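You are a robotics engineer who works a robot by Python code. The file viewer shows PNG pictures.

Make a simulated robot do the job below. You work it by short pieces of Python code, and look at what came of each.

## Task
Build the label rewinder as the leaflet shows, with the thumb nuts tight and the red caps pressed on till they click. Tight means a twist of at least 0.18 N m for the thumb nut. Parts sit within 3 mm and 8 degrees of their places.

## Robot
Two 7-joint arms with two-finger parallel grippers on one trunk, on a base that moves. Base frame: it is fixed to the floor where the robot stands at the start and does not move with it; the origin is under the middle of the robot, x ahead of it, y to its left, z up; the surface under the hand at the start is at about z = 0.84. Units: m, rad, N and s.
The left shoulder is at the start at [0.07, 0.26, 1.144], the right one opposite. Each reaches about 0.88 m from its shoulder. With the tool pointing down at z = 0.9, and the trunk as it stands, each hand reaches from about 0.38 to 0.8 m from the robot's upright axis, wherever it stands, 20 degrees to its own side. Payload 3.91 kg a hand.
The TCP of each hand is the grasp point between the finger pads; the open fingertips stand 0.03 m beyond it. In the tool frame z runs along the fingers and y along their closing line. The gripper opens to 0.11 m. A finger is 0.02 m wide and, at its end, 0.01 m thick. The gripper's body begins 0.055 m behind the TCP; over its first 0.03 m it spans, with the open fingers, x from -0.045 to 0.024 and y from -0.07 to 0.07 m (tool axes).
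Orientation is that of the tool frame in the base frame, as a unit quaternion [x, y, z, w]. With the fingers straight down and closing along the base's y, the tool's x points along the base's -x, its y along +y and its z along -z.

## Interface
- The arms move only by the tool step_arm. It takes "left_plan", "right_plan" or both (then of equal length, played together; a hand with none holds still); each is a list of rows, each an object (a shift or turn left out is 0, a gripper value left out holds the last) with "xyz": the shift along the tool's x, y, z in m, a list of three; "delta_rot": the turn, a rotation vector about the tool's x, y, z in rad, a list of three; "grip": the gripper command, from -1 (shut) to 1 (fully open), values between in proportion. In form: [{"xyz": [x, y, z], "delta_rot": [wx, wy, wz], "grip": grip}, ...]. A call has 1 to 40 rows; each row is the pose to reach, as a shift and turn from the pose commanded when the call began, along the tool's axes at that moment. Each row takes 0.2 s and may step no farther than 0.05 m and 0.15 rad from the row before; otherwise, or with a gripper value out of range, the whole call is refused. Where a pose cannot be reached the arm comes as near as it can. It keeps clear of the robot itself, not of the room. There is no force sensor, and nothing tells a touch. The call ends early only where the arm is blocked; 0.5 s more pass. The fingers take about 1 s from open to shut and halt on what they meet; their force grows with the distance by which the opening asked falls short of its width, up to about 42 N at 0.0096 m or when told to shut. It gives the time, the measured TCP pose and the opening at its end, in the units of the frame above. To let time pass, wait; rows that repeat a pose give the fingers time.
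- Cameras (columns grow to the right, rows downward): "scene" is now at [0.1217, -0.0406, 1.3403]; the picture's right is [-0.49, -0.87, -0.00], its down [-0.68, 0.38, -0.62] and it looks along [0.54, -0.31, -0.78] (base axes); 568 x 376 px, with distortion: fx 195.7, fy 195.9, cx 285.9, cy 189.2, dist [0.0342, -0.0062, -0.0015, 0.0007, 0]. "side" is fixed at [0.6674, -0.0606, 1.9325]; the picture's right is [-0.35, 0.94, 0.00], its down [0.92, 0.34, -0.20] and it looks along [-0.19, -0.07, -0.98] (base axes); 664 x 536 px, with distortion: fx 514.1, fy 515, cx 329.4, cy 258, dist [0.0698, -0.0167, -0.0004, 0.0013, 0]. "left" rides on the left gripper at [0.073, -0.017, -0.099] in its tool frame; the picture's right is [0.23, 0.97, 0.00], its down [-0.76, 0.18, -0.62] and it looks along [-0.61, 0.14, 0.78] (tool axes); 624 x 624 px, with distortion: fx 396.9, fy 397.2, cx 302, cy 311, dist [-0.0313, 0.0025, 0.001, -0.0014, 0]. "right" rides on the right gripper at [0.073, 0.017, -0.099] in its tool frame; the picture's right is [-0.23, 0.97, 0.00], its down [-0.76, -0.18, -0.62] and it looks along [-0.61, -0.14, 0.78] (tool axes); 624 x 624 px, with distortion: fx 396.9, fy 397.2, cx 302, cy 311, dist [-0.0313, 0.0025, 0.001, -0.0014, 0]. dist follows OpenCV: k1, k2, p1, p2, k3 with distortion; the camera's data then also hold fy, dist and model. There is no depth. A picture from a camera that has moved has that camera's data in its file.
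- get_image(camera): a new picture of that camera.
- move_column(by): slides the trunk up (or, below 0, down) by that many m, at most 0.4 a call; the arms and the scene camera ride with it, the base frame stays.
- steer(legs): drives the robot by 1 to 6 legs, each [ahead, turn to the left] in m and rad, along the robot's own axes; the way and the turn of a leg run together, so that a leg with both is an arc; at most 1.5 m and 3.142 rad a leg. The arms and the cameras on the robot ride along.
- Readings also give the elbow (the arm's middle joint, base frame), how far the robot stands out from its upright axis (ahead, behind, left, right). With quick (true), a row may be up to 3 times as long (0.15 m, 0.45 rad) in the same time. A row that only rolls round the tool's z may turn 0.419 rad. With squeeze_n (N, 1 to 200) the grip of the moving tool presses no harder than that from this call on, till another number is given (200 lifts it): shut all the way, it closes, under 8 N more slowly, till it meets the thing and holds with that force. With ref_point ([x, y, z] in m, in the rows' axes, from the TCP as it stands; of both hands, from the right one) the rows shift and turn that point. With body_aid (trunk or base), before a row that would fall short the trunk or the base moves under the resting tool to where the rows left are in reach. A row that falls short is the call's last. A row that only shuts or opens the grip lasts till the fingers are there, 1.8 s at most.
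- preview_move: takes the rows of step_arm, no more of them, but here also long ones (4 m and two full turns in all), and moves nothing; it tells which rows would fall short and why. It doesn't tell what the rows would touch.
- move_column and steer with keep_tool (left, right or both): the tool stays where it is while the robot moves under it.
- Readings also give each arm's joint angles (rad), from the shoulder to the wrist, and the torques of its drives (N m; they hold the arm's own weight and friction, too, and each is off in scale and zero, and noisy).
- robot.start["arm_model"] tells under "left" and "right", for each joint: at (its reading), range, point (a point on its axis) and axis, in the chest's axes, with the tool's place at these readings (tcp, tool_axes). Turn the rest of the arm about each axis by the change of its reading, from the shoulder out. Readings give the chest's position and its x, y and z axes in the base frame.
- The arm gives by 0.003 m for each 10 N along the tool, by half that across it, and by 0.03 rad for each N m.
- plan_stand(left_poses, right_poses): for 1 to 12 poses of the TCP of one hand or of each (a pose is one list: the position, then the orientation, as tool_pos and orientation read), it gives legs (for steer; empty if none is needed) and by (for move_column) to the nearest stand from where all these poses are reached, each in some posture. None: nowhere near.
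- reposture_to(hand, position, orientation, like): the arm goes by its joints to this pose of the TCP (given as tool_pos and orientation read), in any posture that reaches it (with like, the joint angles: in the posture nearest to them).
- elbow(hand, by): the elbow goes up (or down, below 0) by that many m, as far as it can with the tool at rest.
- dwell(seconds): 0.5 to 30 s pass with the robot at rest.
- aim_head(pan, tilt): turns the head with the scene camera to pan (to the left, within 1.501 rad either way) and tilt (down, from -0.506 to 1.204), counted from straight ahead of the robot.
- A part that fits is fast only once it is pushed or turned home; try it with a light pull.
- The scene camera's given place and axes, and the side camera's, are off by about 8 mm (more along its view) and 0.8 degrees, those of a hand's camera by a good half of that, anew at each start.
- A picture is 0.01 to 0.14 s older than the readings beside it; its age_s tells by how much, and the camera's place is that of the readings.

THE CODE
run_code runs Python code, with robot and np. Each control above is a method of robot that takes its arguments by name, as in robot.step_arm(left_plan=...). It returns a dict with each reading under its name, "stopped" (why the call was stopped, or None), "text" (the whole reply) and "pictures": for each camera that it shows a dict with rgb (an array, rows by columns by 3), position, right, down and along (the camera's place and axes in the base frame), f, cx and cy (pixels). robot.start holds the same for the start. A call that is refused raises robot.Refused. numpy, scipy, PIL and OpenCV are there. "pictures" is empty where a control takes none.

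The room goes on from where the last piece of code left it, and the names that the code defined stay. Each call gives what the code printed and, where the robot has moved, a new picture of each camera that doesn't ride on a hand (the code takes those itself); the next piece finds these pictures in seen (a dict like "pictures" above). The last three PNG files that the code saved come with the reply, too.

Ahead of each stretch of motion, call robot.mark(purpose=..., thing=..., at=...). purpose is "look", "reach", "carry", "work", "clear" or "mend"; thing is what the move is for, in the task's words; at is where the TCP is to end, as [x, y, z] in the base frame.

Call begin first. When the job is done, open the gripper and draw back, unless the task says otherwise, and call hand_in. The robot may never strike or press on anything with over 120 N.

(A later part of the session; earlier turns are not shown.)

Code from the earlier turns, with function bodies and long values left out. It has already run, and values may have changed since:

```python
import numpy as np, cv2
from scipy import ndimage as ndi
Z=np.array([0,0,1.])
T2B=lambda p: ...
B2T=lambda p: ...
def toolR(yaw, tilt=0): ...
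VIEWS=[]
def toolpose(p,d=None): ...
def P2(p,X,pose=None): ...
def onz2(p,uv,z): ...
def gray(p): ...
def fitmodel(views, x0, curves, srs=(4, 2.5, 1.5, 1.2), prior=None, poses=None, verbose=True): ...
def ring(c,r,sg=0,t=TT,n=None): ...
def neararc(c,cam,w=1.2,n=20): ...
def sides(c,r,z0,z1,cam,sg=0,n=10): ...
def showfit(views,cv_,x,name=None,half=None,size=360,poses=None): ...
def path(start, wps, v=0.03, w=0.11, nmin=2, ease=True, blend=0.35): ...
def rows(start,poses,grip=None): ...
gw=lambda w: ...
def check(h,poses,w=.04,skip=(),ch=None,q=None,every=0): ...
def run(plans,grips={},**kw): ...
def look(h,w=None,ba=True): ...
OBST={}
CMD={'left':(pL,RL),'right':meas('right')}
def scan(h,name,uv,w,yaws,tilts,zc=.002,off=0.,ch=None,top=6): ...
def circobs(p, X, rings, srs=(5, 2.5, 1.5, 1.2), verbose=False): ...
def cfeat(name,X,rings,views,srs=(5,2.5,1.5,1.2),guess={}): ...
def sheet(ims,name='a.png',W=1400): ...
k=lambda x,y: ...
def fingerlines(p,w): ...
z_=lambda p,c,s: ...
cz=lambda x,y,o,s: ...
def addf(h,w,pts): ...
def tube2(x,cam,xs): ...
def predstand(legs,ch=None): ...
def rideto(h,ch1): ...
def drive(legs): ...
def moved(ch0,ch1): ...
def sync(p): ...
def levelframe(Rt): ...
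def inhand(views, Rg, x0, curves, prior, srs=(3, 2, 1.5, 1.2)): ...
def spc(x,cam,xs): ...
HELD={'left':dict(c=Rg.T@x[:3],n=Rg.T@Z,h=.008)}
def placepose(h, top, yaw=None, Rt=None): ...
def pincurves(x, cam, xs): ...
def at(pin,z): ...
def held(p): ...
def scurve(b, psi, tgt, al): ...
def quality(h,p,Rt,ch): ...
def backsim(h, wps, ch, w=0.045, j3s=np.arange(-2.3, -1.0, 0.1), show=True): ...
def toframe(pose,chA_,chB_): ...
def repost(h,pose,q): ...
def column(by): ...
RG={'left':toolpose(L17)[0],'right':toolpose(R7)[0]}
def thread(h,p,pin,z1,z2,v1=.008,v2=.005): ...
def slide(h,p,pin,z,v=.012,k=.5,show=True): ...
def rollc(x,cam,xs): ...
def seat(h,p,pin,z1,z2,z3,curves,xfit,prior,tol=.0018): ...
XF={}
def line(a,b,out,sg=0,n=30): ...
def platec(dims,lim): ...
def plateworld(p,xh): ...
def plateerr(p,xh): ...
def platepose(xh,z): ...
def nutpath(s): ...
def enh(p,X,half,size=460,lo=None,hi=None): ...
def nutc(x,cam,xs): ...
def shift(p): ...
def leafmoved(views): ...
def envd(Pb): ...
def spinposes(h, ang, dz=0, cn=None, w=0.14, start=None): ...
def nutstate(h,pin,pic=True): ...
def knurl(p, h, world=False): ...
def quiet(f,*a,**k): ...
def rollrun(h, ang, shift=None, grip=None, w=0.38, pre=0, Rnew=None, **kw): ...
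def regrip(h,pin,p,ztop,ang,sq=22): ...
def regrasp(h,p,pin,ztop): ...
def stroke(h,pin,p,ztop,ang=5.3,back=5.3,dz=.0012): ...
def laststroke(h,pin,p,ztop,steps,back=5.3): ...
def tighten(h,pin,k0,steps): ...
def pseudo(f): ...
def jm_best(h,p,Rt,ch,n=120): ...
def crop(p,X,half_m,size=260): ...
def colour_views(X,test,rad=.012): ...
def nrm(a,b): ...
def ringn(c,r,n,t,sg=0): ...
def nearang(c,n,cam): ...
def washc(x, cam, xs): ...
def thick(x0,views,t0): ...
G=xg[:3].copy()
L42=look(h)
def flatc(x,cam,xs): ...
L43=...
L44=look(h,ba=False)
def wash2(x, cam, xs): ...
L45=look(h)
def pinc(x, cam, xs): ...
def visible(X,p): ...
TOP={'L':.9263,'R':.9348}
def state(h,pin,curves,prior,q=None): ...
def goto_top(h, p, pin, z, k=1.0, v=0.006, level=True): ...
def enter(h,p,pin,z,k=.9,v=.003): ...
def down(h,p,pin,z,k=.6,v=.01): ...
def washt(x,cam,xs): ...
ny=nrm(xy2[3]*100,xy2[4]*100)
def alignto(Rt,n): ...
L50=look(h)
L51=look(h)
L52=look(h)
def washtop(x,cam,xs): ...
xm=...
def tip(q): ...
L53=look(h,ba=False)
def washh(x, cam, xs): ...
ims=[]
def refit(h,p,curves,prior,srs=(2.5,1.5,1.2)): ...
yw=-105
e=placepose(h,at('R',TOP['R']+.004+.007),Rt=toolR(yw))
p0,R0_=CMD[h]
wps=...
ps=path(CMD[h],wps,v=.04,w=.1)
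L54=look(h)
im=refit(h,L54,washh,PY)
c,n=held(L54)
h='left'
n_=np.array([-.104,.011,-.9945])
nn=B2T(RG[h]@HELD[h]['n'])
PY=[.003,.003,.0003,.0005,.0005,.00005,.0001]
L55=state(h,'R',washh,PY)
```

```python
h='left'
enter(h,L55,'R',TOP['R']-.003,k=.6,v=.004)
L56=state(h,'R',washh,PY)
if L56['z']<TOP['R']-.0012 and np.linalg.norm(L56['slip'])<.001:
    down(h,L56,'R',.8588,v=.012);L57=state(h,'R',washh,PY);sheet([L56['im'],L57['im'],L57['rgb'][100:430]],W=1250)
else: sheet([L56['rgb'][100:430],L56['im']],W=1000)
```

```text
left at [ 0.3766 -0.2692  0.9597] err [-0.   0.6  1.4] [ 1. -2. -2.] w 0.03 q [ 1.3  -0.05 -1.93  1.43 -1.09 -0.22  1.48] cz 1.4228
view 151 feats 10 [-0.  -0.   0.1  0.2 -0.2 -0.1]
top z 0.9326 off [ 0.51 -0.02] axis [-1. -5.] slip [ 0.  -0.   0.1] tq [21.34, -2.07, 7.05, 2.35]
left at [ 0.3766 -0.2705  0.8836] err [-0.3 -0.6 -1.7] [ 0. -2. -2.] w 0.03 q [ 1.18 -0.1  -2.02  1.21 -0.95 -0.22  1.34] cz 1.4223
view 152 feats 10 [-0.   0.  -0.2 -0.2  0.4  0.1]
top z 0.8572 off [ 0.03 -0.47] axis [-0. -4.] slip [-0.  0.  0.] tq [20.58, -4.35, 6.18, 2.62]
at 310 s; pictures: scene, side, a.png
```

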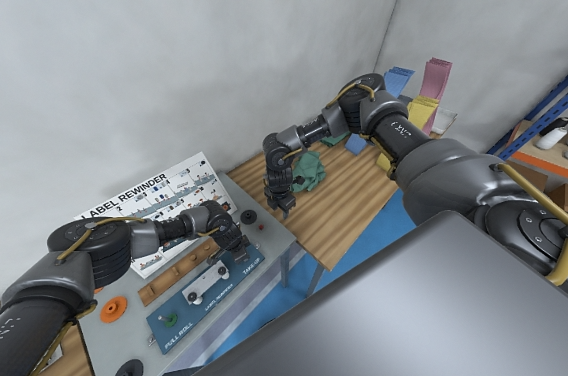

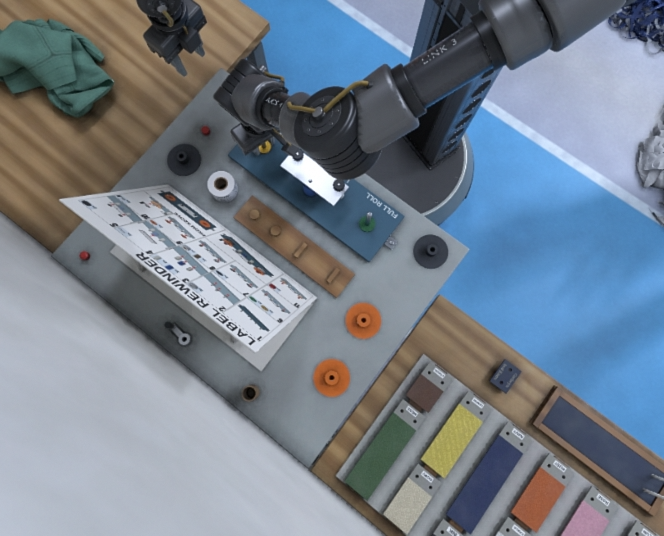

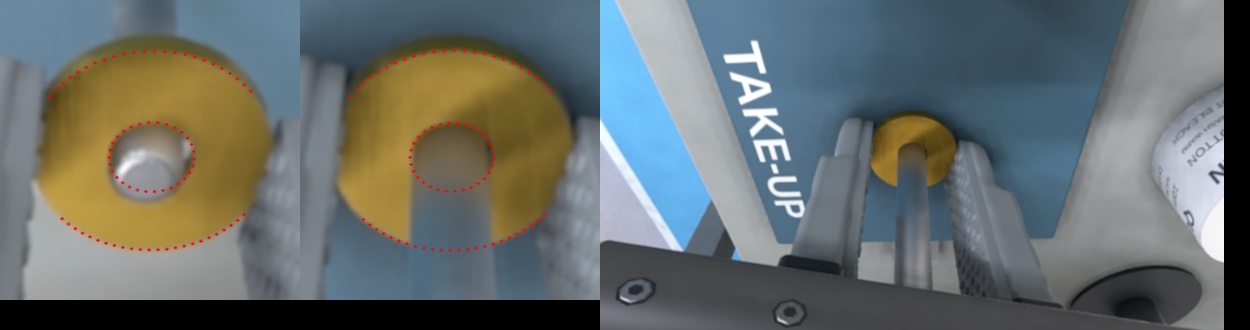

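```python
def flc(x,cam,xs):
    # cx,cy,ztop,Rhub,rbore,Rdisc,zdisc
    c=x[:3];cd=np.array([x[0],x[1],x[6]])
    return [ring(c,x[3],0,neararc(xs,cam,1.3)+np.pi),ring(c,x[4],0),ring(cd,x[5],0,np.linspace(0,6.28,60,endpoint=False))]+sides(c,x[3],x[6]+.003,x[2]-.003,cam)
for nm,uv in (('d1',(.3405,.166)),('d2',(.509,-.39))):
    X=T2B([*uv,.865]);vs=[p for p in VIEWS if p['cam'] in('left','right') and visible(X,p) and visible(X-Z*.02,p)]
    print(nm,[(p['id'],p.get('n',0)) for p in vs]);globals()['vs'+nm]=vs
    sheet([crop(p,X-Z*.012,.05,210)[0] for p in vs][-18:],'b.png' if nm=='d1' else 'c.png',1260)
```

```text
d1 [(2, 0), (6, 10), (43, 11), (49, 2), (80, 3)]
d2 [(3, 38), (7, 89), (12, 6), (16, 94), (136, 2), (149, 10), (150, 10), (151, 10)]
at 310 s; pictures: b.png, c.png
```

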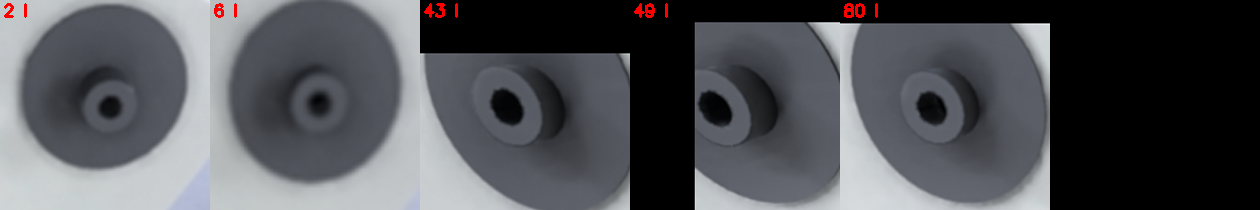

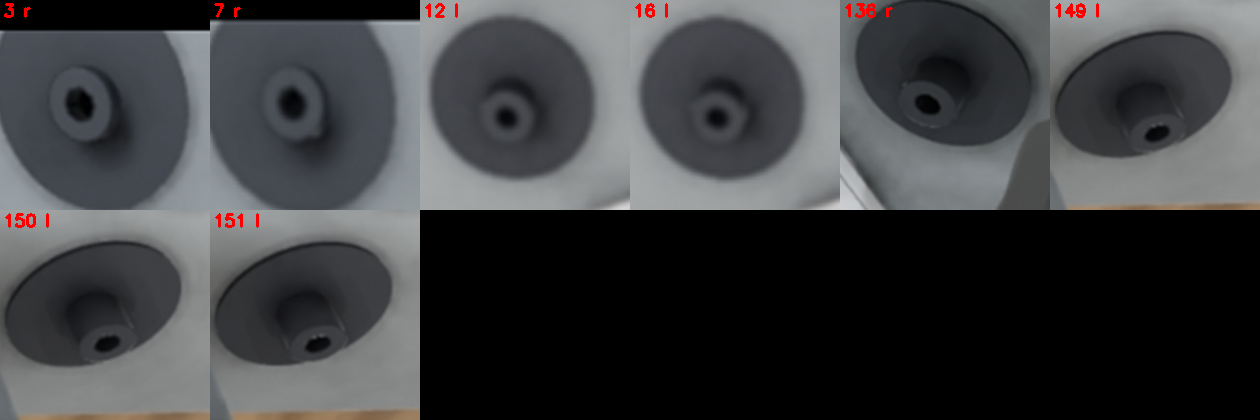

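```python
def flc(x,cam,xs):
    c=x[:3];cd=np.array([x[0],x[1],x[6]]);a=neararc(xs,cam,1.3,30)
    return [ring(c,x[3],0,neararc(xs,cam,1.3)+np.pi),ring(c,x[4],1),ring(cd,x[5],1,a+np.pi),ring(np.array([x[0],x[1],x[7]]),x[5],1,a)]+sides(c,x[3],x[6]+.003,x[2]-.003,cam)
FL={}
for nm,uv,ids in (('d1',(.3405,.166),(2,6,43,80)),('d2',(.509,-.39),(3,16,136,149,150))):
    vs=[VIEWS[i] for i in ids];x=np.r_[T2B([*uv,.864]),.012,.0055,.038,.842,.839]
    for i in range(2):x=fitmodel(vs,x,flc,prior=[.005]*3+[.002,.001,.003,.003,.0002])
    print(nm,B2T(x[:3]),x[3:]);FL[nm]=x;globals()['im'+nm]=showfit(vs,flc,x,size=260)
X=T2B([.507,-.281,.878]);vs=[p for p in VIEWS if p['cam'] in('left','right') and visible(X,p) and visible(X-Z*.03,p) and p.get('n',0)>=8];print([p['id'] for p in vs])
sheet([imd1,imd2]+[crop(p,FL[n][:3],.016,260)[0] for n,p in (('d1',VIEWS[43]),('d1',VIEWS[80]),('d2',VIEWS[3]),('d2',VIEWS[136]),('d2',VIEWS[150]))],W=1300)
sheet([crop(p,X-Z*.015,.05,210)[0] for p in vs][-18:],'b.png',1260)
```

```text
n 534 / 592 rms 0.19 sd [0.03 0.02 0.08 0.03 0.02 0.04 0.12 0.17]
   n 533 / 592 rms 0.19 sd [0.03 0.02 0.08 0.03 0.02 0.04 0.12 0.17]
d1 [0.3384 0.1654 0.8621] [0.0112 0.0053 0.038  0.8415 0.8388]
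   n 220 / 740 rms 0.25 sd [0.07 0.11 0.13 0.1  0.09 0.11 0.19 0.16]
   n 297 / 740 rms 0.28 sd [0.06 0.06 0.09 0.06 0.08 0.08 0.14 0.16]
d2 [ 0.5097 -0.3938  0.862 ] [0.0094 0.0084 0.0379 0.8442 0.8393]
[3, 6, 7, 16, 95, 98, 101, 104, 112, 149, 150, 151]
at 310 s; pictures: a.png, b.png
```

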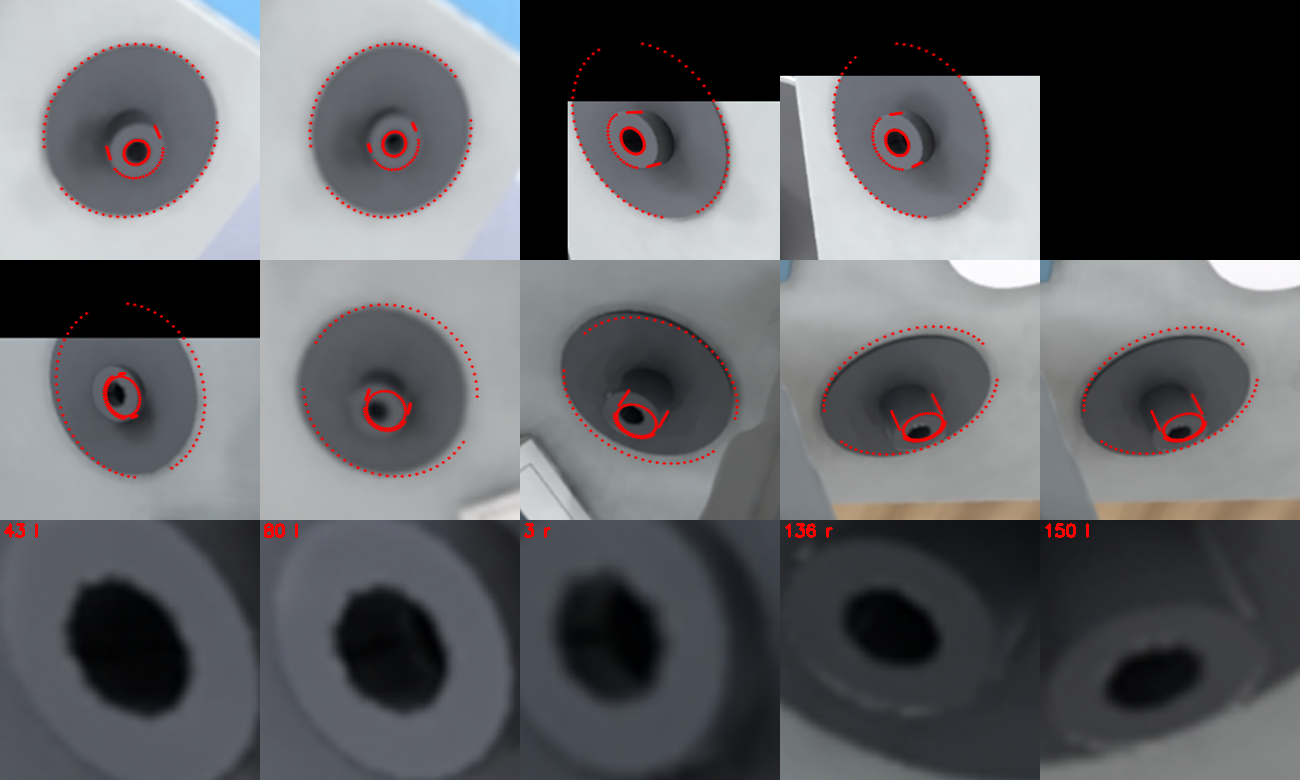

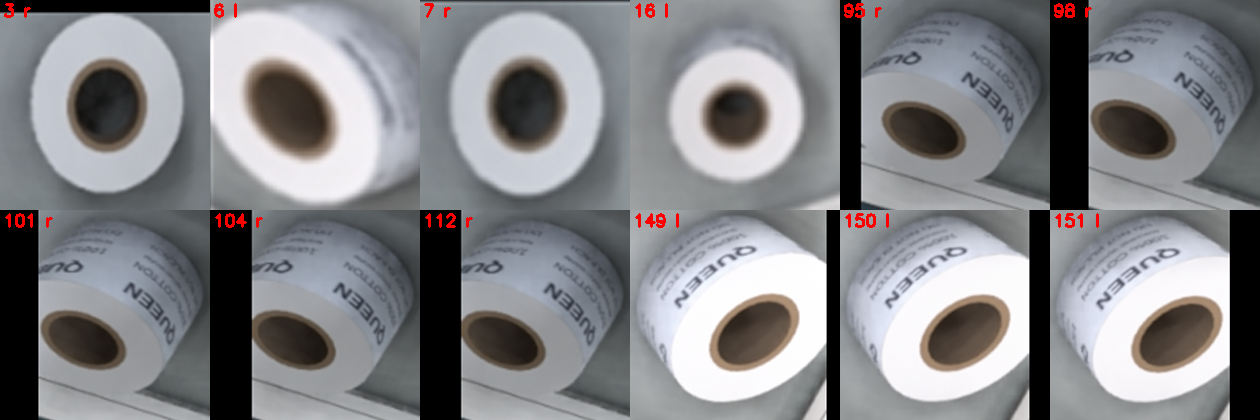

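```python
def darkspot(p,X,rad=14):
    uv=P2(p,X);g=ndi.gaussian_filter(gray(p),1.5);yy,xx=np.mgrid[:g.shape[0],:g.shape[1]];m=np.hypot(xx-uv[0],yy-uv[1])<rad
    lo=g[m].min();w=np.clip((np.median(g[m])+lo)/2-g,0,None)*m;return np.array([(w*xx).sum(),(w*yy).sum()])/w.sum()
vs=[VIEWS[i] for i in (3,16,136,149,150)]
Xs=[onz2(p,darkspot(p,FL['d2'][:3],9),.8621) for p in vs];print(B2T(Xs))
x=np.r_[np.median(Xs,0),FL['d1'][3:]]
for i in range(2):x=fitmodel(vs,x,flc,srs=(2.5,1.5,1.2),prior=[.003]*2+[.001,.0003,.0003,.0003,.0005,.0002])
FL['d2']=x;print(B2T(x[:3]),x[3:]);im=showfit(vs,flc,x,size=260)
def rlc(x,cam,xs):
    c=x[:3];return [ring(c,x[3],0,neararc(xs,cam,1.2)+np.pi),ring(c,x[4],0),ring(c,x[5],0)]+sides(c,x[3],.843,x[2]-.003,cam)
vs=[VIEWS[i] for i in (3,7,16,95,149,150)];Xs=[onz2(p,darkspot(p,T2B([.507,-.281,.879]),24 if p['id']!=16 else 10),.879) for p in vs];print(B2T(Xs))
x=np.r_[np.median(Xs,0),.03,.0155,.0125]
for i in range(3):x=fitmodel(vs,x,rlc,prior=[.005]*3+[.003,.001,.001])
XROLL=x;print(B2T(x[:3]),x[3:]);sheet([im,showfit(vs[:5],rlc,x,size=260)],W=1300)
```

```text
[[ 0.5089 -0.3973  0.8621]
 [ 0.5042 -0.393   0.8621]
 [ 0.5099 -0.3969  0.8621]
 [ 0.5091 -0.3979  0.8621]
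 [ 0.5091 -0.3978  0.8621]]
   n 659 / 740 rms 0.20 sd [0.03 0.04 0.05 0.05 0.03 0.04 0.08 0.09]
   n 659 / 740 rms 0.20 sd [0.03 0.04 0.05 0.05 0.03 0.04 0.08 0.09]
[ 0.5089 -0.3976  0.8626] [0.0111 0.0051 0.0379 0.8425 0.8397]
[[ 0.5052 -0.2819  0.879 ]
 [ 0.5059 -0.2814  0.879 ]
 [ 0.5038 -0.2821  0.879 ]
 [ 0.5052 -0.2757  0.879 ]
 [ 0.4994 -0.2765  0.879 ]
 [ 0.4995 -0.2763  0.879 ]]
   n 778 / 816 rms 0.20 sd [0.02 0.02 0.04 0.02 0.02 0.02]
   n 777 / 816 rms 0.20 sd [0.02 0.02 0.04 0.02 0.02 0.02]
   n 777 / 816 rms 0.20 sd [0.02 0.02 0.04 0.02 0.02 0.02]
[ 0.5064 -0.2809  0.879 ] [0.0291 0.0153 0.0153]
at 310 s; pictures: a.png
```

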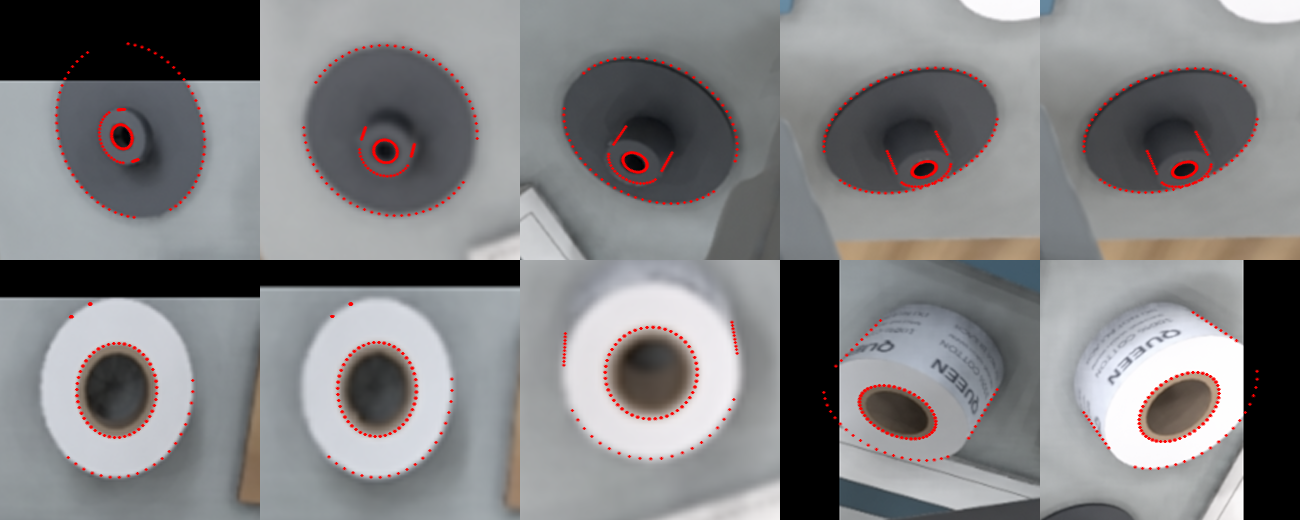

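```python
OBST['d1']=(.3384,.1654,.038,.8425);OBST['d1h']=(.3384,.1654,.0112,.8622);OBST['d2']=(.5089,-.3976,.038,.8425);OBST['d2h']=(.5089,-.3976,.0112,.8622);OBST['roll']=(.5064,-.2809,.029,.879)
GD={'left':np.r_[FL['d1'][:2],.877],'right':np.r_[FL['d2'][:2],.877]};YD={'left':-90,'right':85}
h='left';p0,R0_=CMD[h]
wl=[(p0+Z*.095,R0_,.035),(T2B([.385,-.15,.998]),toolR(-100)),(T2B([.37,.06,.995]),toolR(-94)),(GD[h]+T2B([.003,-.01,.075]),toolR(YD[h])),(GD[h]+Z*.035,toolR(YD[h]),.025)]
pl=path(CMD[h],wl,v=.045);Q=check(h,pl,.042,every=3);check(h,path(pl[-1],[(GD[h],toolR(YD[h]),.012)]),.04,q=Q[-1],skip=('d1h',))
h='right';wr=[(GD[h]+T2B([-.03,-.015,.095]),toolR(YD[h])),(GD[h]+Z*.035,toolR(YD[h]),.02)]
pr=path(CMD[h],wr,v=.02);pr=[CMD[h]]*(len(pl)-len(pr))+pr;Q=check(h,pr,.042,every=3);check(h,path(pr[-1],[(GD[h],toolR(YD[h]),.012)]),.04,q=Q[-1],skip=('d2h',));print(len(pl),len(pr))
```

```text
left 17 rows; ikerr 0.1 jm 0.24(j5) hand [415. 164. 157.] arm [348. 251. 259. 284.  79. 110.] {'pinR': 16, 'd1h': 22} low 0.8672 q [ 1.13  1.04 -2.09  2.07 -0.81 -0.59  1.13]
    [ 0.377 -0.27   0.898] [ 1.2  -0.09 -2.01  1.26 -0.98 -0.22  1.37] [419. 164. 157.] [391. 251. 259.]
    [ 0.378 -0.252  0.978] [ 1.34 -0.01 -1.91  1.53 -1.13 -0.22  1.55] [418. 193. 199.] [371. 286. 299.]
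    [ 0.383 -0.134  0.997] [ 1.39  0.24 -1.94  1.87 -1.22 -0.28  1.72] [415. 198. 212.] [350. 292. 292.]
    [ 0.375 -0.008  0.996] [ 1.39  0.56 -2.    2.13 -1.19 -0.4   1.7 ] [424. 204. 207.] [352. 300. 304.]
    [0.355 0.11  0.972] [ 1.31  0.91 -2.06  2.21 -1.06 -0.53  1.44] [446. 220. 255.] [394. 305. 327.]
    [0.339 0.164 0.919] [ 1.15  1.04 -2.09  2.09 -0.83 -0.59  1.15] [463. 238. 280.] [421. 308. 344.]
    [0.338 0.165 0.912] [ 1.13  1.04 -2.09  2.07 -0.81 -0.59  1.13] [463. 237. 279.] [422. 306. 343.]
left 5 rows; ikerr 0.0 jm 0.46(j4) hand [463. 227. 268.] arm [422. 289. 329. 421.  62. 207.] {'d1': 5, 'pinL': 98} low 0.8470 q [ 1.05  1.   -2.1   1.96 -0.71 -0.58  1.05]
right 17 rows; ikerr 0.0 jm 0.35(j2) hand [291.  49.  99.] arm [296. 137. 160. 393.  97. 119.] {'d2h': 22, 'd2': 39} low 0.8820 q [ 1.28 -0.05 -2.17  0.67 -0.97  0.24  0.7 ]
    [ 0.36  -0.458  1.   ] [ 1.5   0.47 -2.06  1.75 -1.07 -0.16  0.97] [442. 231. 264.] [429. 317. 341.]
    [ 0.36  -0.458  1.   ] [ 1.5   0.47 -2.06  1.75 -1.07 -0.16  0.97] [442. 231. 264.] [429. 317. 341.]
    [ 0.381 -0.45   0.995] [ 1.49  0.42 -2.05  1.66 -1.06 -0.12  0.96] [420. 208. 242.] [410. 295. 318.]
    [ 0.435 -0.429  0.982] [ 1.46  0.28 -2.04  1.4  -1.05 -0.03  0.91] [366. 152. 188.] [362. 239. 263.]
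    [ 0.483 -0.411  0.962] [ 1.41  0.13 -2.07  1.08 -1.03  0.09  0.82] [317.  98. 138.] [321. 186. 208.]
    [ 0.506 -0.399  0.917] [ 1.3  -0.03 -2.15  0.73 -0.97  0.21  0.71] [293.  54. 102.] [298. 142. 165.]
    [ 0.509 -0.398  0.912] [ 1.28 -0.05 -2.17  0.67 -0.97  0.24  0.7 ] [291.  49.  99.] [296. 137. 160.]
right 5 rows; ikerr 0.0 jm 0.25(j2) hand [291.  35.  91.] arm [296. 119. 145. 381.  62. 102.] {'d2': 5, 'red1': 39} low 0.8470 q [ 1.18 -0.15 -2.3   0.41 -0.9   0.38  0.65]
17 17
at 310 s; pictures: none, as the robot has not moved
```

```python
h='right';pp=[p for p in pr[3:]]+path(pr[-1],[(GD[h],toolR(YD[h]),.012)])
r=robot.preview_move(right_plan=rows(CMD[h],pp,None));print(r['text'][:600])
```

```text
every row is in reach
at 310 s; pictures: scene, side
```

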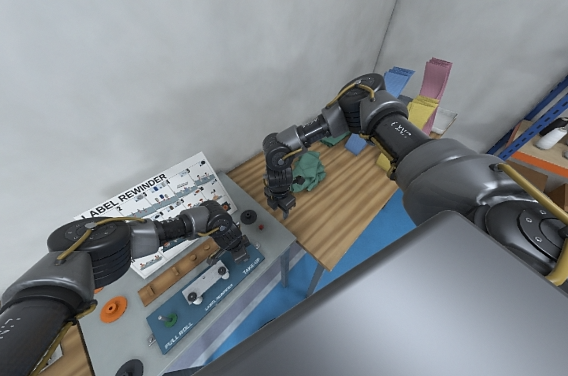

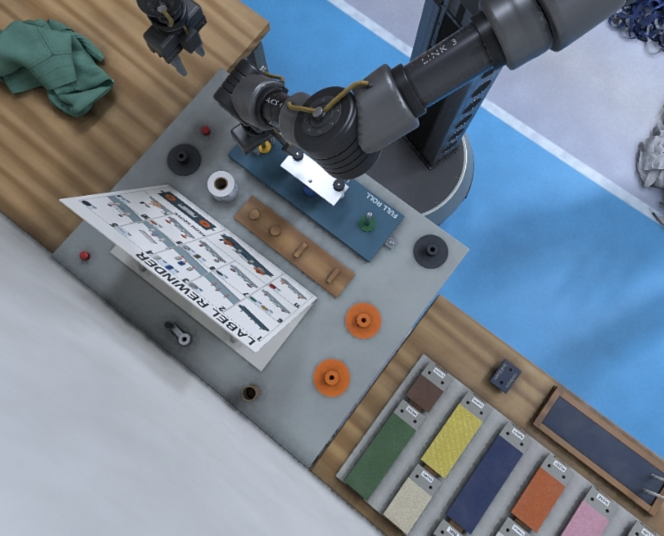

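```python
h='left'
robot.mark(purpose='clear',thing='yellow washer',at=(CMD[h][0]+Z*.095).tolist())
run({h:[CMD[h]]},{h:gw(.043)})
L58=look(h);x=fitmodel([L58],np.r_[at('R',.8548),.016],lambda x,cam,xs:[ring(x[:3],x[3],0,neararc(xs,cam,.9)+np.pi),ring(x[:3],x[3],0,neararc(xs,cam,.9))],srs=(2,1.2),prior=[.0003,.0003,.005,.0001]);print('yellow top',B2T(x[:3]))
robot.mark(purpose='reach',thing='dark flanges',at=GD['left'].tolist())
r=run({'left':pl,'right':pr},{'left':gw(.042),'right':gw(.042)})
HV={k:look(k) for k in('left','right')};ims=[L58['rgb'][150:400,180:460]]
PF=[.004,.004,.0001,.0001,.0001,.0001,.0001,.0001];XD={}
for k,nm in (('left','d1'),('right','d2')):
    x=fitmodel([HV[k]],np.r_[FL[nm][:2],.8622,.0112,.0053,.038,.842,.839],flc,srs=(5,2.5,1.2),prior=PF);XD[k]=x;print(nm,B2T(x[:3]-FL[nm][:3])*1000);ims.append(showfit([HV[k]],flc,x,size=330))
sheet(ims,W=1000)
```

```text
left at [ 0.3768 -0.2706  0.8835] err [-0.1 -0.7 -1.8] [ 6. -8. -3.] w 0.0431 q [ 1.18 -0.09 -2.02  1.22 -0.95 -0.21  1.33] cz 1.4223
view 153 feats 8 [ 0.   0.  -0.  -0.2  0.1  0.2]
   n 33 / 40 rms 0.08 sd [0.09 0.25 0.37 0.05]
yellow top [ 0.3771 -0.2702  0.8556]
left at [0.3378 0.1655 0.9087] err [-0.6  0.1 -3.3] [ 3. -8. -3.] w 0.0431 q [ 1.12  1.04 -2.09  2.05 -0.79 -0.58  1.11] cz 1.4227
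right at [ 0.5082 -0.3962  0.9173] err [-0.7  1.4  5.3] [-2. -1. -3.] w 0.0417 q [ 1.29 -0.04 -2.14  0.69 -0.99  0.22  0.68] cz 1.4227
view 154 feats 0 [0. 0. 0. 0. 0. 0.]
view 155 feats 1 [ 0.  -0.   0.   0.1  0.1  0.1]
   n 126 / 148 rms 0.18 sd [0.02 0.04 0.07 0.04 0.02 0.03 0.08 0.1 ]
d1 [ 0.5639 -0.0912  0.0513]
   n 110 / 148 rms 0.17 sd [0.03 0.03 0.08 0.06 0.02 0.03 0.09 0.1 ]
d2 [ 0.9745  0.3987 -0.4909]
at 315 s; pictures: scene, side, a.png
```

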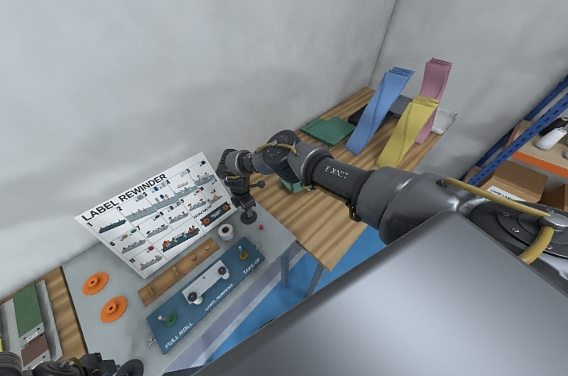

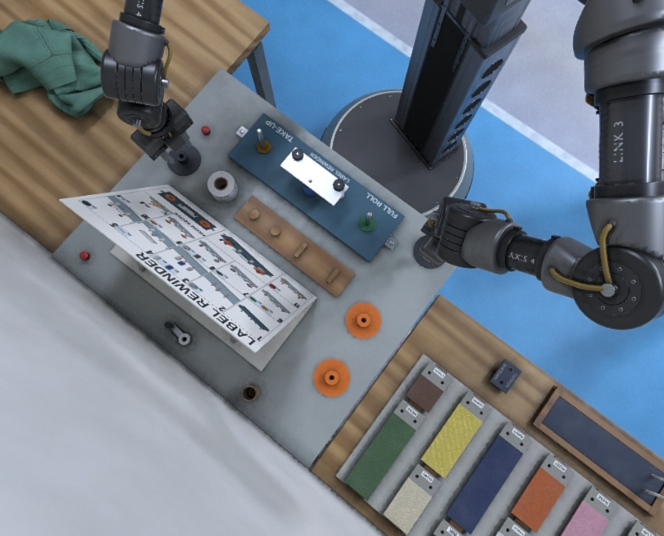

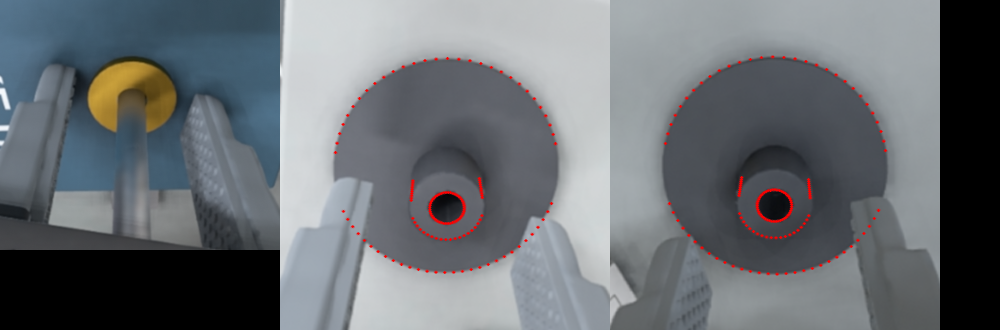

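```python
P={}
for k in HV:
    sync(HV[k]);GD[k]=np.r_[XD[k][:2],.8775];P[k]=path(CMD[k],[(GD[k],toolR(YD[k]),.012)])
n=max(len(v) for v in P.values());P={k:v+v[-1:]*(n-len(v)) for k,v in P.items()}
r=run(P)
ok=True
for k in HV:
    p=look(k);Rt,t=toolpose(p);x=quiet(fitmodel,[p],XD[k],flc,srs=(5,2.5,1.2),prior=PF);d=(x[:3]-t)@Rt;print(k,'hub top in tool',(d*1000).round(1));ok&=abs(d[0])<.003 and abs(d[1])<.004 and d[2]>.0115
if ok:
    r=run({k:[CMD[k]] for k in HV},{k:-1 for k in HV},squeeze_n=30);ims=[]
    def flh(x,cam,xs):
        # hub top centre(3), tilt(2), rbore, Rdisc
        n=nrm(x[3]*100,x[4]*100);a=nearang(xs[:3],nrm(xs[3]*100,xs[4]*100),cam);t=np.linspace(-1.15,1.15,40)
        return [ringn(x[:3],x[5],n,np.linspace(0,6.28,36,endpoint=False),1),ringn(x[:3]-n*.0232,x[6],n,a+t,0),ringn(x[:3]-n*.0202,x[6],n,a+np.pi+t[10:30]*.7,0),ringn(x[:3],.0112,n,a+np.pi+t[::2]*.8,0)]
    PFH=[.003,.003,.001,.0001,.0001,.0002,.00003]
    for k in HV:
        p=look(k,ba=False);Rt,t=toolpose(p);RG[k]=Rt;XF[k]=np.r_[0,0,.8622-t[2],0,0,.0053,.038];HELD[k]=dict(c=Rt.T@XF[k][:3],n=Rt.T@Z)
        im=refit(k,p,flh,PFH,srs=(4,2,1.2));ims+=[p['rgb'][100:400,150:470],im];HV[k]=p
    sheet(ims,W=1250)
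```

```text
left at [0.3384 0.1654 0.8764] err [-0.5  0.1 -1.1] [-2. -1. -2.] w 0.0431 q [ 1.04  1.   -2.08  1.96 -0.71 -0.59  1.05] cz 1.4227
right at [ 0.5085 -0.3973  0.8776] err [-1.4 -0.1  0.1] [ 3.  2. -3.] w 0.0417 q [ 1.17 -0.16 -2.28  0.39 -0.92  0.37  0.63] cz 1.4227
view 156 feats 0 [0. 0. 0. 0. 0. 0.]
left hub top in tool [ 0.6 -0.6 14.9]
view 157 feats 0 [0. 0. 0. 0. 0. 0.]
right hub top in tool [-0.9 -0.  14.5]
left at [0.3385 0.1655 0.8764] err [-0.4  0.2 -1.1] [-2. -1. -2.] w 0.022 q [ 1.04  1.   -2.08  1.96 -0.71 -0.58  1.05] cz 1.4227
right at [ 0.5098 -0.3997  0.8766] err [-0.1 -2.5 -0.9] [ 5.  3. -1.] w 0.0222 q [ 1.17 -0.15 -2.27  0.39 -0.92  0.36  0.62] cz 1.4227
in hand [ 0.1  0.3 15.8] [ 0.     0.002 -1.   ] change [0.1 0.3 1. ]
in hand [-1.  -0.1 14.6] [ 0.003 -0.002 -1.   ] change [-0.9 -0.2  0.3]
at 319 s; pictures: scene, side, a.png
```

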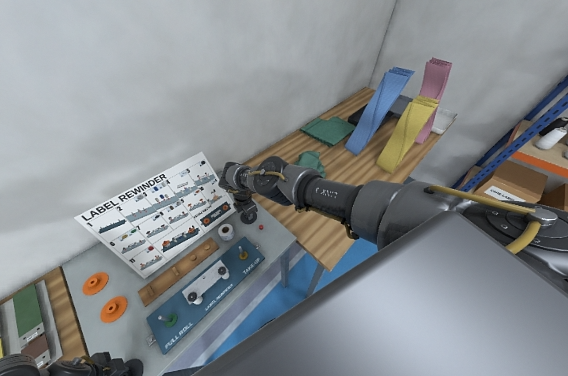

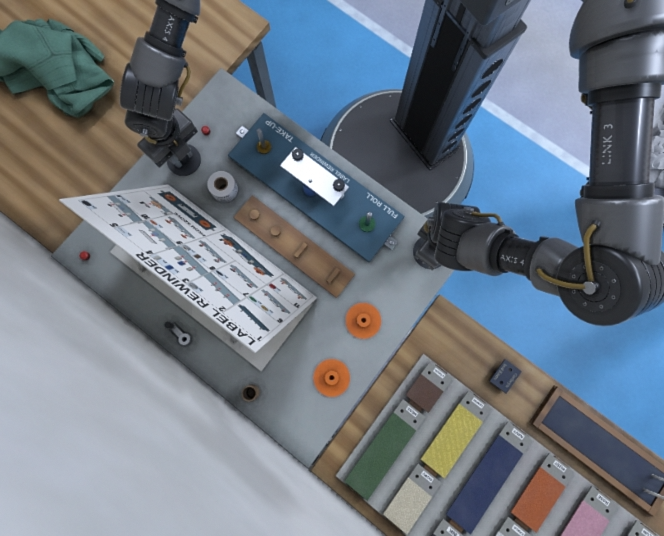

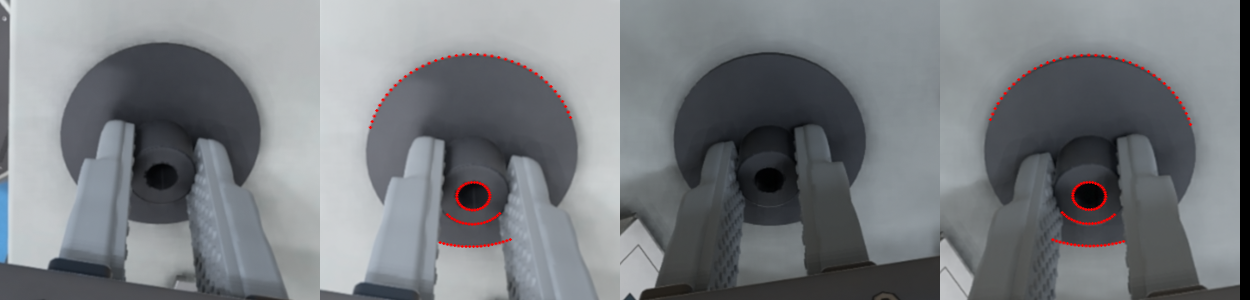

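```python
HELD['left']['c']=np.array([.00055,.0002,.0149]);XF['left'][:3]=RG['left']@HELD['left']['c'];PFH=[.003,.003,.0002,.0001,.0001,.0002,.00003]
for n_ in('d1','d1h','d2','d2h'):OBST.pop(n_)
PN={'left':'L','right':'R'};P={}
def pad(P):
    n=max(len(v) for v in P.values());return {k:v+v[-1:]*(n-len(v)) for k,v in P.items()}
for k in PN:
    e=placepose(k,at(PN[k],TOP[PN[k]]+.023+.008),Rt=toolR(YD[k]));p0,R0_=CMD[k];dxy=(e[0]-p0)*[1,1,0]
    wps=[(p0+Z*.035+dxy*.03,R0_,.025),(np.r_[(p0+dxy*.35)[:2],e[0][2]+.008],R0_),(e[0]-dxy*.1+Z*.01,e[1]),(*e,.015)]
    P[k]=path(CMD[k],wps,v=.035);Q=check(k,P[k],.023,skip=('pin'+PN[k],))
    # clearance of the disc
    C=np.array([B2T(p+Rt@HELD[k]['c']-Z*.023) for p,Rt in P[k]]);print({n_:round(1000*np.min(np.maximum(np.hypot(C[:,0]-o[0],C[:,1]-o[1])-.038-o[2],C[:,2]-o[3]))) for n_,o in OBST.items() if n_ in('pinL','pinR','roll','red1','nutA','nutC')})
robot.mark(purpose='carry',thing='dark flanges',at=at('L',.893).tolist())
r=run(pad(P));ims=[]
for k in PN:HV[k]=state(k,PN[k],flh,PFH);ims.append(HV[k]['rgb'][:430])
sheet(ims,W=1250)
```

```text
left 10 rows; ikerr 0.1 jm 0.30(j4) hand [425. 199. 207.] arm [359. 285. 290. 333.  71. 182.] {'nutC': 70, 'rolC': 78} low 0.8564 q [ 1.32  0.64 -2.    2.09 -1.15 -0.46  1.68]
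{'roll': 261, 'red1': 373, 'pinL': 8, 'pinR': 247, 'nutA': 150, 'nutC': 41}
right 11 rows; ikerr 0.0 jm 0.22(j5) hand [291.  45.  94.] arm [297. 124. 149. 383.  72. 106.] {'red1': 51, 'roll': 68} low 0.8566 q [ 1.34  0.05 -1.88  1.56 -1.25 -0.23  1.32]
{'roll': 36, 'red1': 31, 'pinL': 246, 'pinR': 8, 'nutA': 40, 'nutC': 149}
left at [0.3767 0.0192 0.9726] err [ 0.4 -0.2  0.4] [ 0. -1. -2.] w 0.022 q [ 1.33  0.64 -2.02  2.1  -1.14 -0.46  1.68] cz 1.4226
right at [ 0.376  -0.2717  0.9784] err [-0.9 -0.7 -2. ] [ 3.  0. -1.] w 0.0222 q [ 1.35  0.05 -1.92  1.57 -1.22 -0.23  1.33] cz 1.4226
view 160 feats 28 [ 0.1  0.1 -0.4 -0.3  0.3 -0.3]
top z 0.9577 off [-0.26 -0.61] axis [1. 2.] slip [-0.3  0.1  0.7] tq [16.53, 2.35, 5.41, 4.46]
view 161 feats 32 [ 0.3  0.2  0.2 -0.1  0.1  0.3]
top z 0.9640 off [-0.71 -0.95] axis [-4. -1.] slip [ 0. -0.  0.] tq [24.57, 0.26, 8.79, 1.61]
at 321 s; pictures: scene, side, a.png
```

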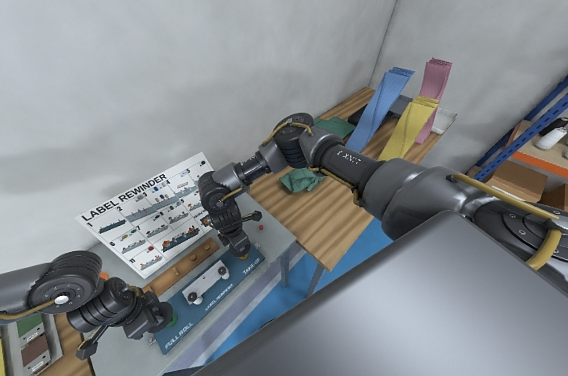

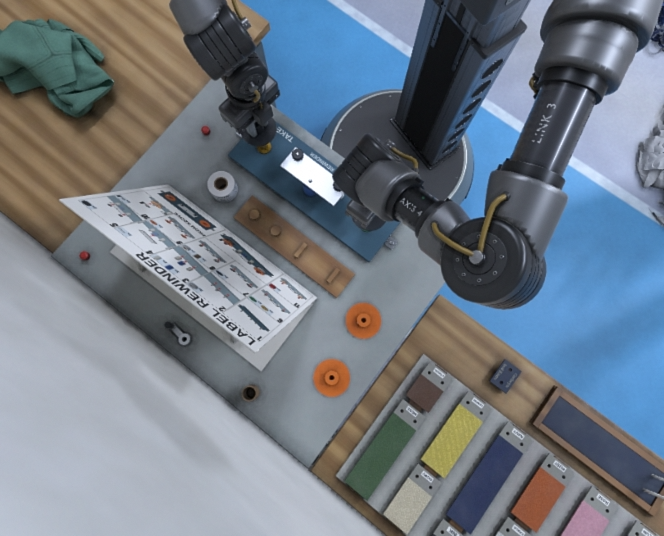

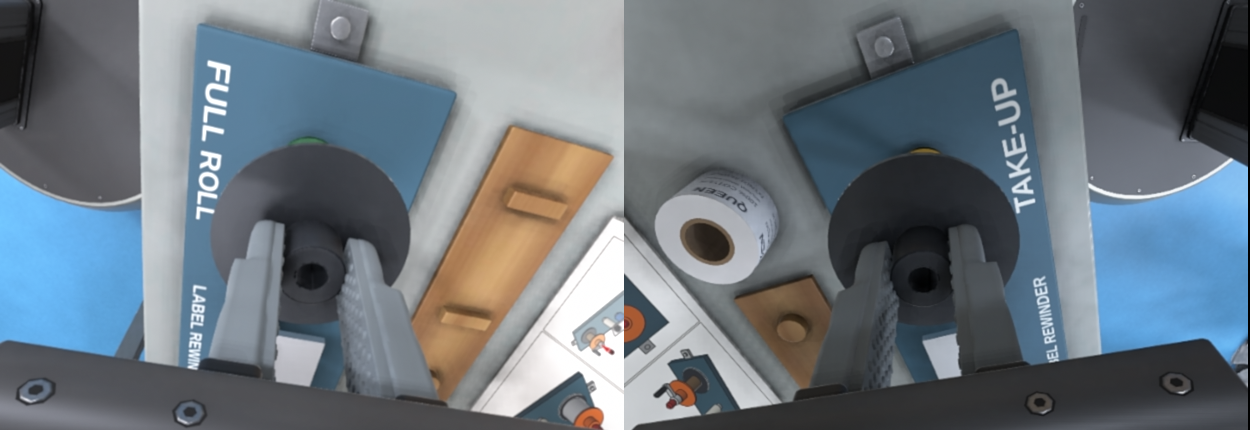

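```python
HELD['left']['c']=np.array([.0004,.00025,.0152]);XF['left'][:3]=RG['left']@HELD['left']['c']
def enterposes(h,p,pin,z,H,k=.75,v=.004):
    # H: height of the part (its bore's mouth is H below the top)
    sync(p);c,n=held(p);b=c-n*H;d=-(b-at(pin,b[2]))*k;p0,R0_=CMD[h];gap=max(b[2]-TOP[pin]-.0015,.0003)
    a=(p0+d-Z*gap,R0_);return path(CMD[h],[(*a,.005)],ease=False,blend=0,nmin=1)+path(a,[(p0+d+Z*(z-c[2]),R0_,v)],ease=False,blend=0)
P={k:enterposes(k,HV[k],PN[k],TOP[PN[k]]+.023-.0045,.023,v=.003) for k in PN}
r=run(pad(P));ims=[]
for k in PN:HV[k]=state(k,PN[k],flh,PFH);print('   depth on pin mm %.1f'%((TOP[PN[k]]+.023-HV[k]['z'])*1000));ims.append(HV[k]['im'])
sheet(ims,W=620)
```

```text
left at [0.3751 0.0196 0.9609] err [-1.1  0.3  0.9] [-1.  0. -1.] w 0.022 q [ 1.3   0.63 -2.02  2.06 -1.12 -0.47  1.65] cz 1.4226
right at [ 0.376  -0.2718  0.9667] err [-0.6 -0.5 -1.2] [-1.  1. -2.] w 0.0222 q [ 1.33  0.04 -1.92  1.54 -1.2  -0.24  1.3 ] cz 1.4226
view 162 feats 24 [ 0.   0.1  0.3  0.8 -0.2 -0.3]
top z 0.9458 off [-0.57 -0.41] axis [0. 1.] slip [-1.1  0.3  0.2] tq [16.26, 2.43, 5.7, 4.7]
   depth on pin mm 3.5
view 163 feats 30 [-0.3 -0.  -0.2 -0.   0.1 -0. ]
top z 0.9526 off [ 0.06 -0.19] axis [-2. -0.] slip [-0.1 -0.   0.2] tq [25.2, -0.23, 8.46, 1.88]
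   depth on pin mm 5.2
at 322 s; pictures: scene, side, a.png
```

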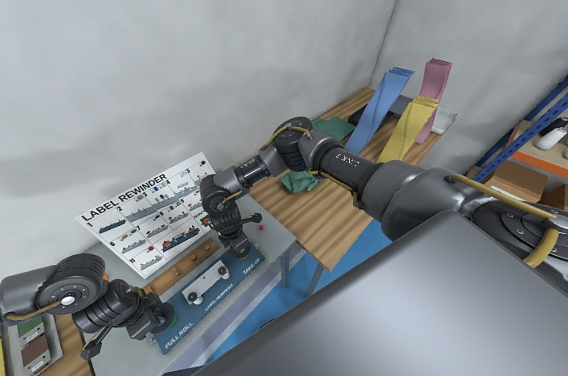

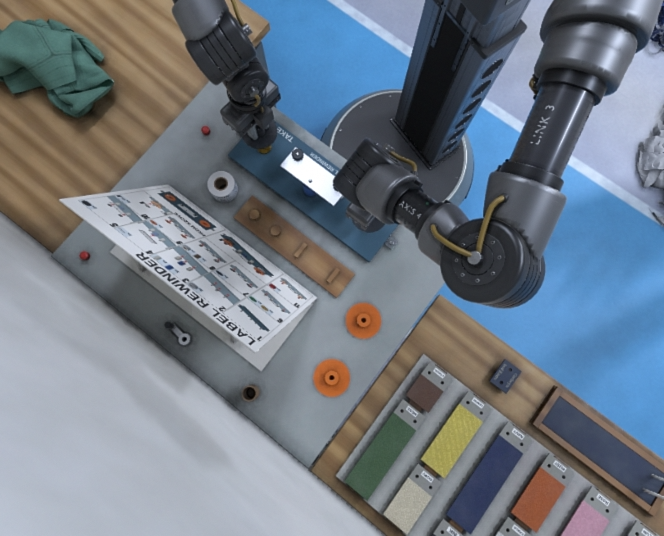

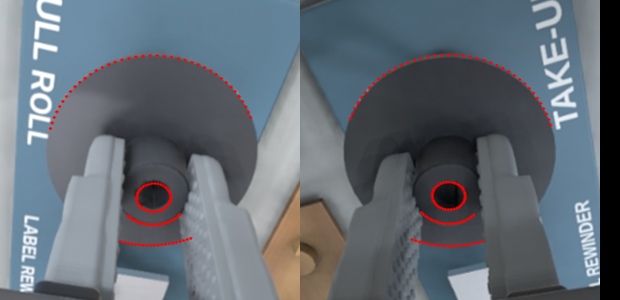

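```python
a,b=VIEWS[160],VIEWS[162]
f_=lambda p:np.clip(z_(p,(200,130,420,345),2.5).astype(float)*1.6,0,255).astype(np.uint8)
sheet([f_(a),f_(b)],W=1100)
w=np.outer(np.hanning(60),np.hanning(50)).astype(np.float32)
print(cv2.phaseCorrelate(gray(a)[245:305,287:337].astype(np.float32),gray(b)[245:305,287:337].astype(np.float32),w))
```

```text
((0.03132727740351626, 0.13454444908036223), 0.8547556994756063)
at 322 s; pictures: a.png
```

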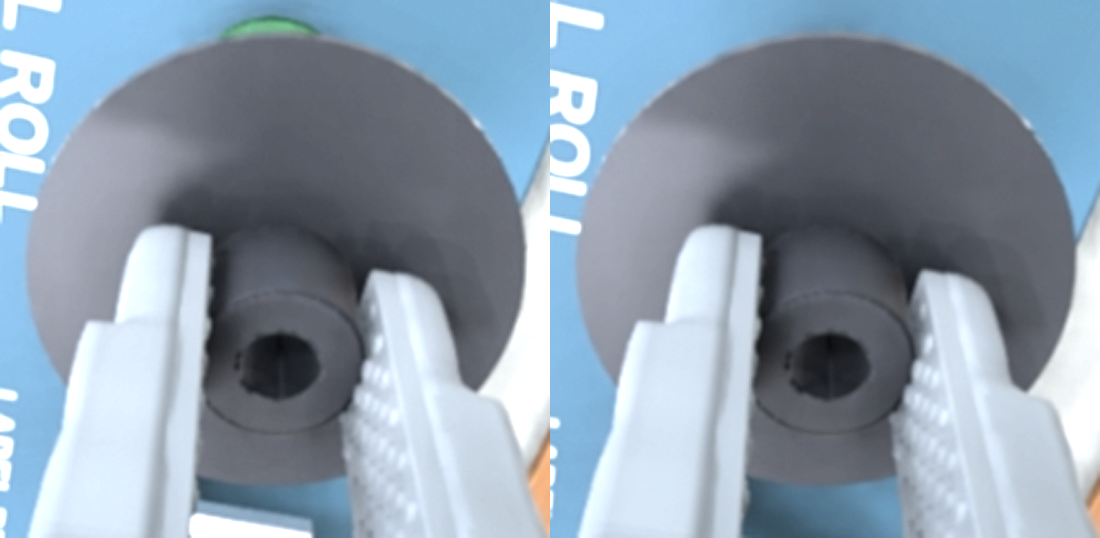

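```python
def downposes(h,p,pin,z,k=.6,v=.012):
    sync(p);c,n=held(p);d=-(c-at(pin,c[2]))*k;p0,R0_=CMD[h];dz=z-c[2]
    return path(CMD[h],[(p0+d-Z*.006,R0_,v*.6),(p0+d+Z*(dz+.006),R0_,v),(p0+d+Z*dz,R0_,v*.6)])
P={k:downposes(k,HV[k],PN[k],.8783) for k in PN}
r=run(pad(P));ims=[]
for k in PN:HV[k]=state(k,PN[k],flh,PFH);ims.append(HV[k]['rgb'][:430])
sheet(ims,W=1250)
```

```text
left at [0.3752 0.0184 0.8943] err [-0.7 -0.9  0.8] [-0. -1.  2.] w 0.022 q [ 1.17  0.6  -2.05  1.87 -0.96 -0.52  1.47] cz 1.4224
right at [ 0.3766 -0.2709  0.8937] err [-0.4  0.2  0.8] [ 1.  1. -1.] w 0.0222 q [ 1.21  0.   -2.01  1.34 -1.06 -0.26  1.16] cz 1.4224
view 164 feats 11 [-0.  -0.1 -0.   1.  -0.3 -0.5]
top z 0.8784 off [-0.32 -0.65] axis [1. 1.] slip [ 0.  -0.   0.3] tq [15.18, 2.26, 4.69, 3.74]
view 165 feats 10 [-0.   0.1  0.  -0.7 -0.2  0.1]
top z 0.8788 off [-0.19 -0.46] axis [-4.  1.] slip [-0.9 -0.3 -0.1] tq [23.4, -1.66, 7.33, 1.45]
at 325 s; pictures: scene, side, a.png
```

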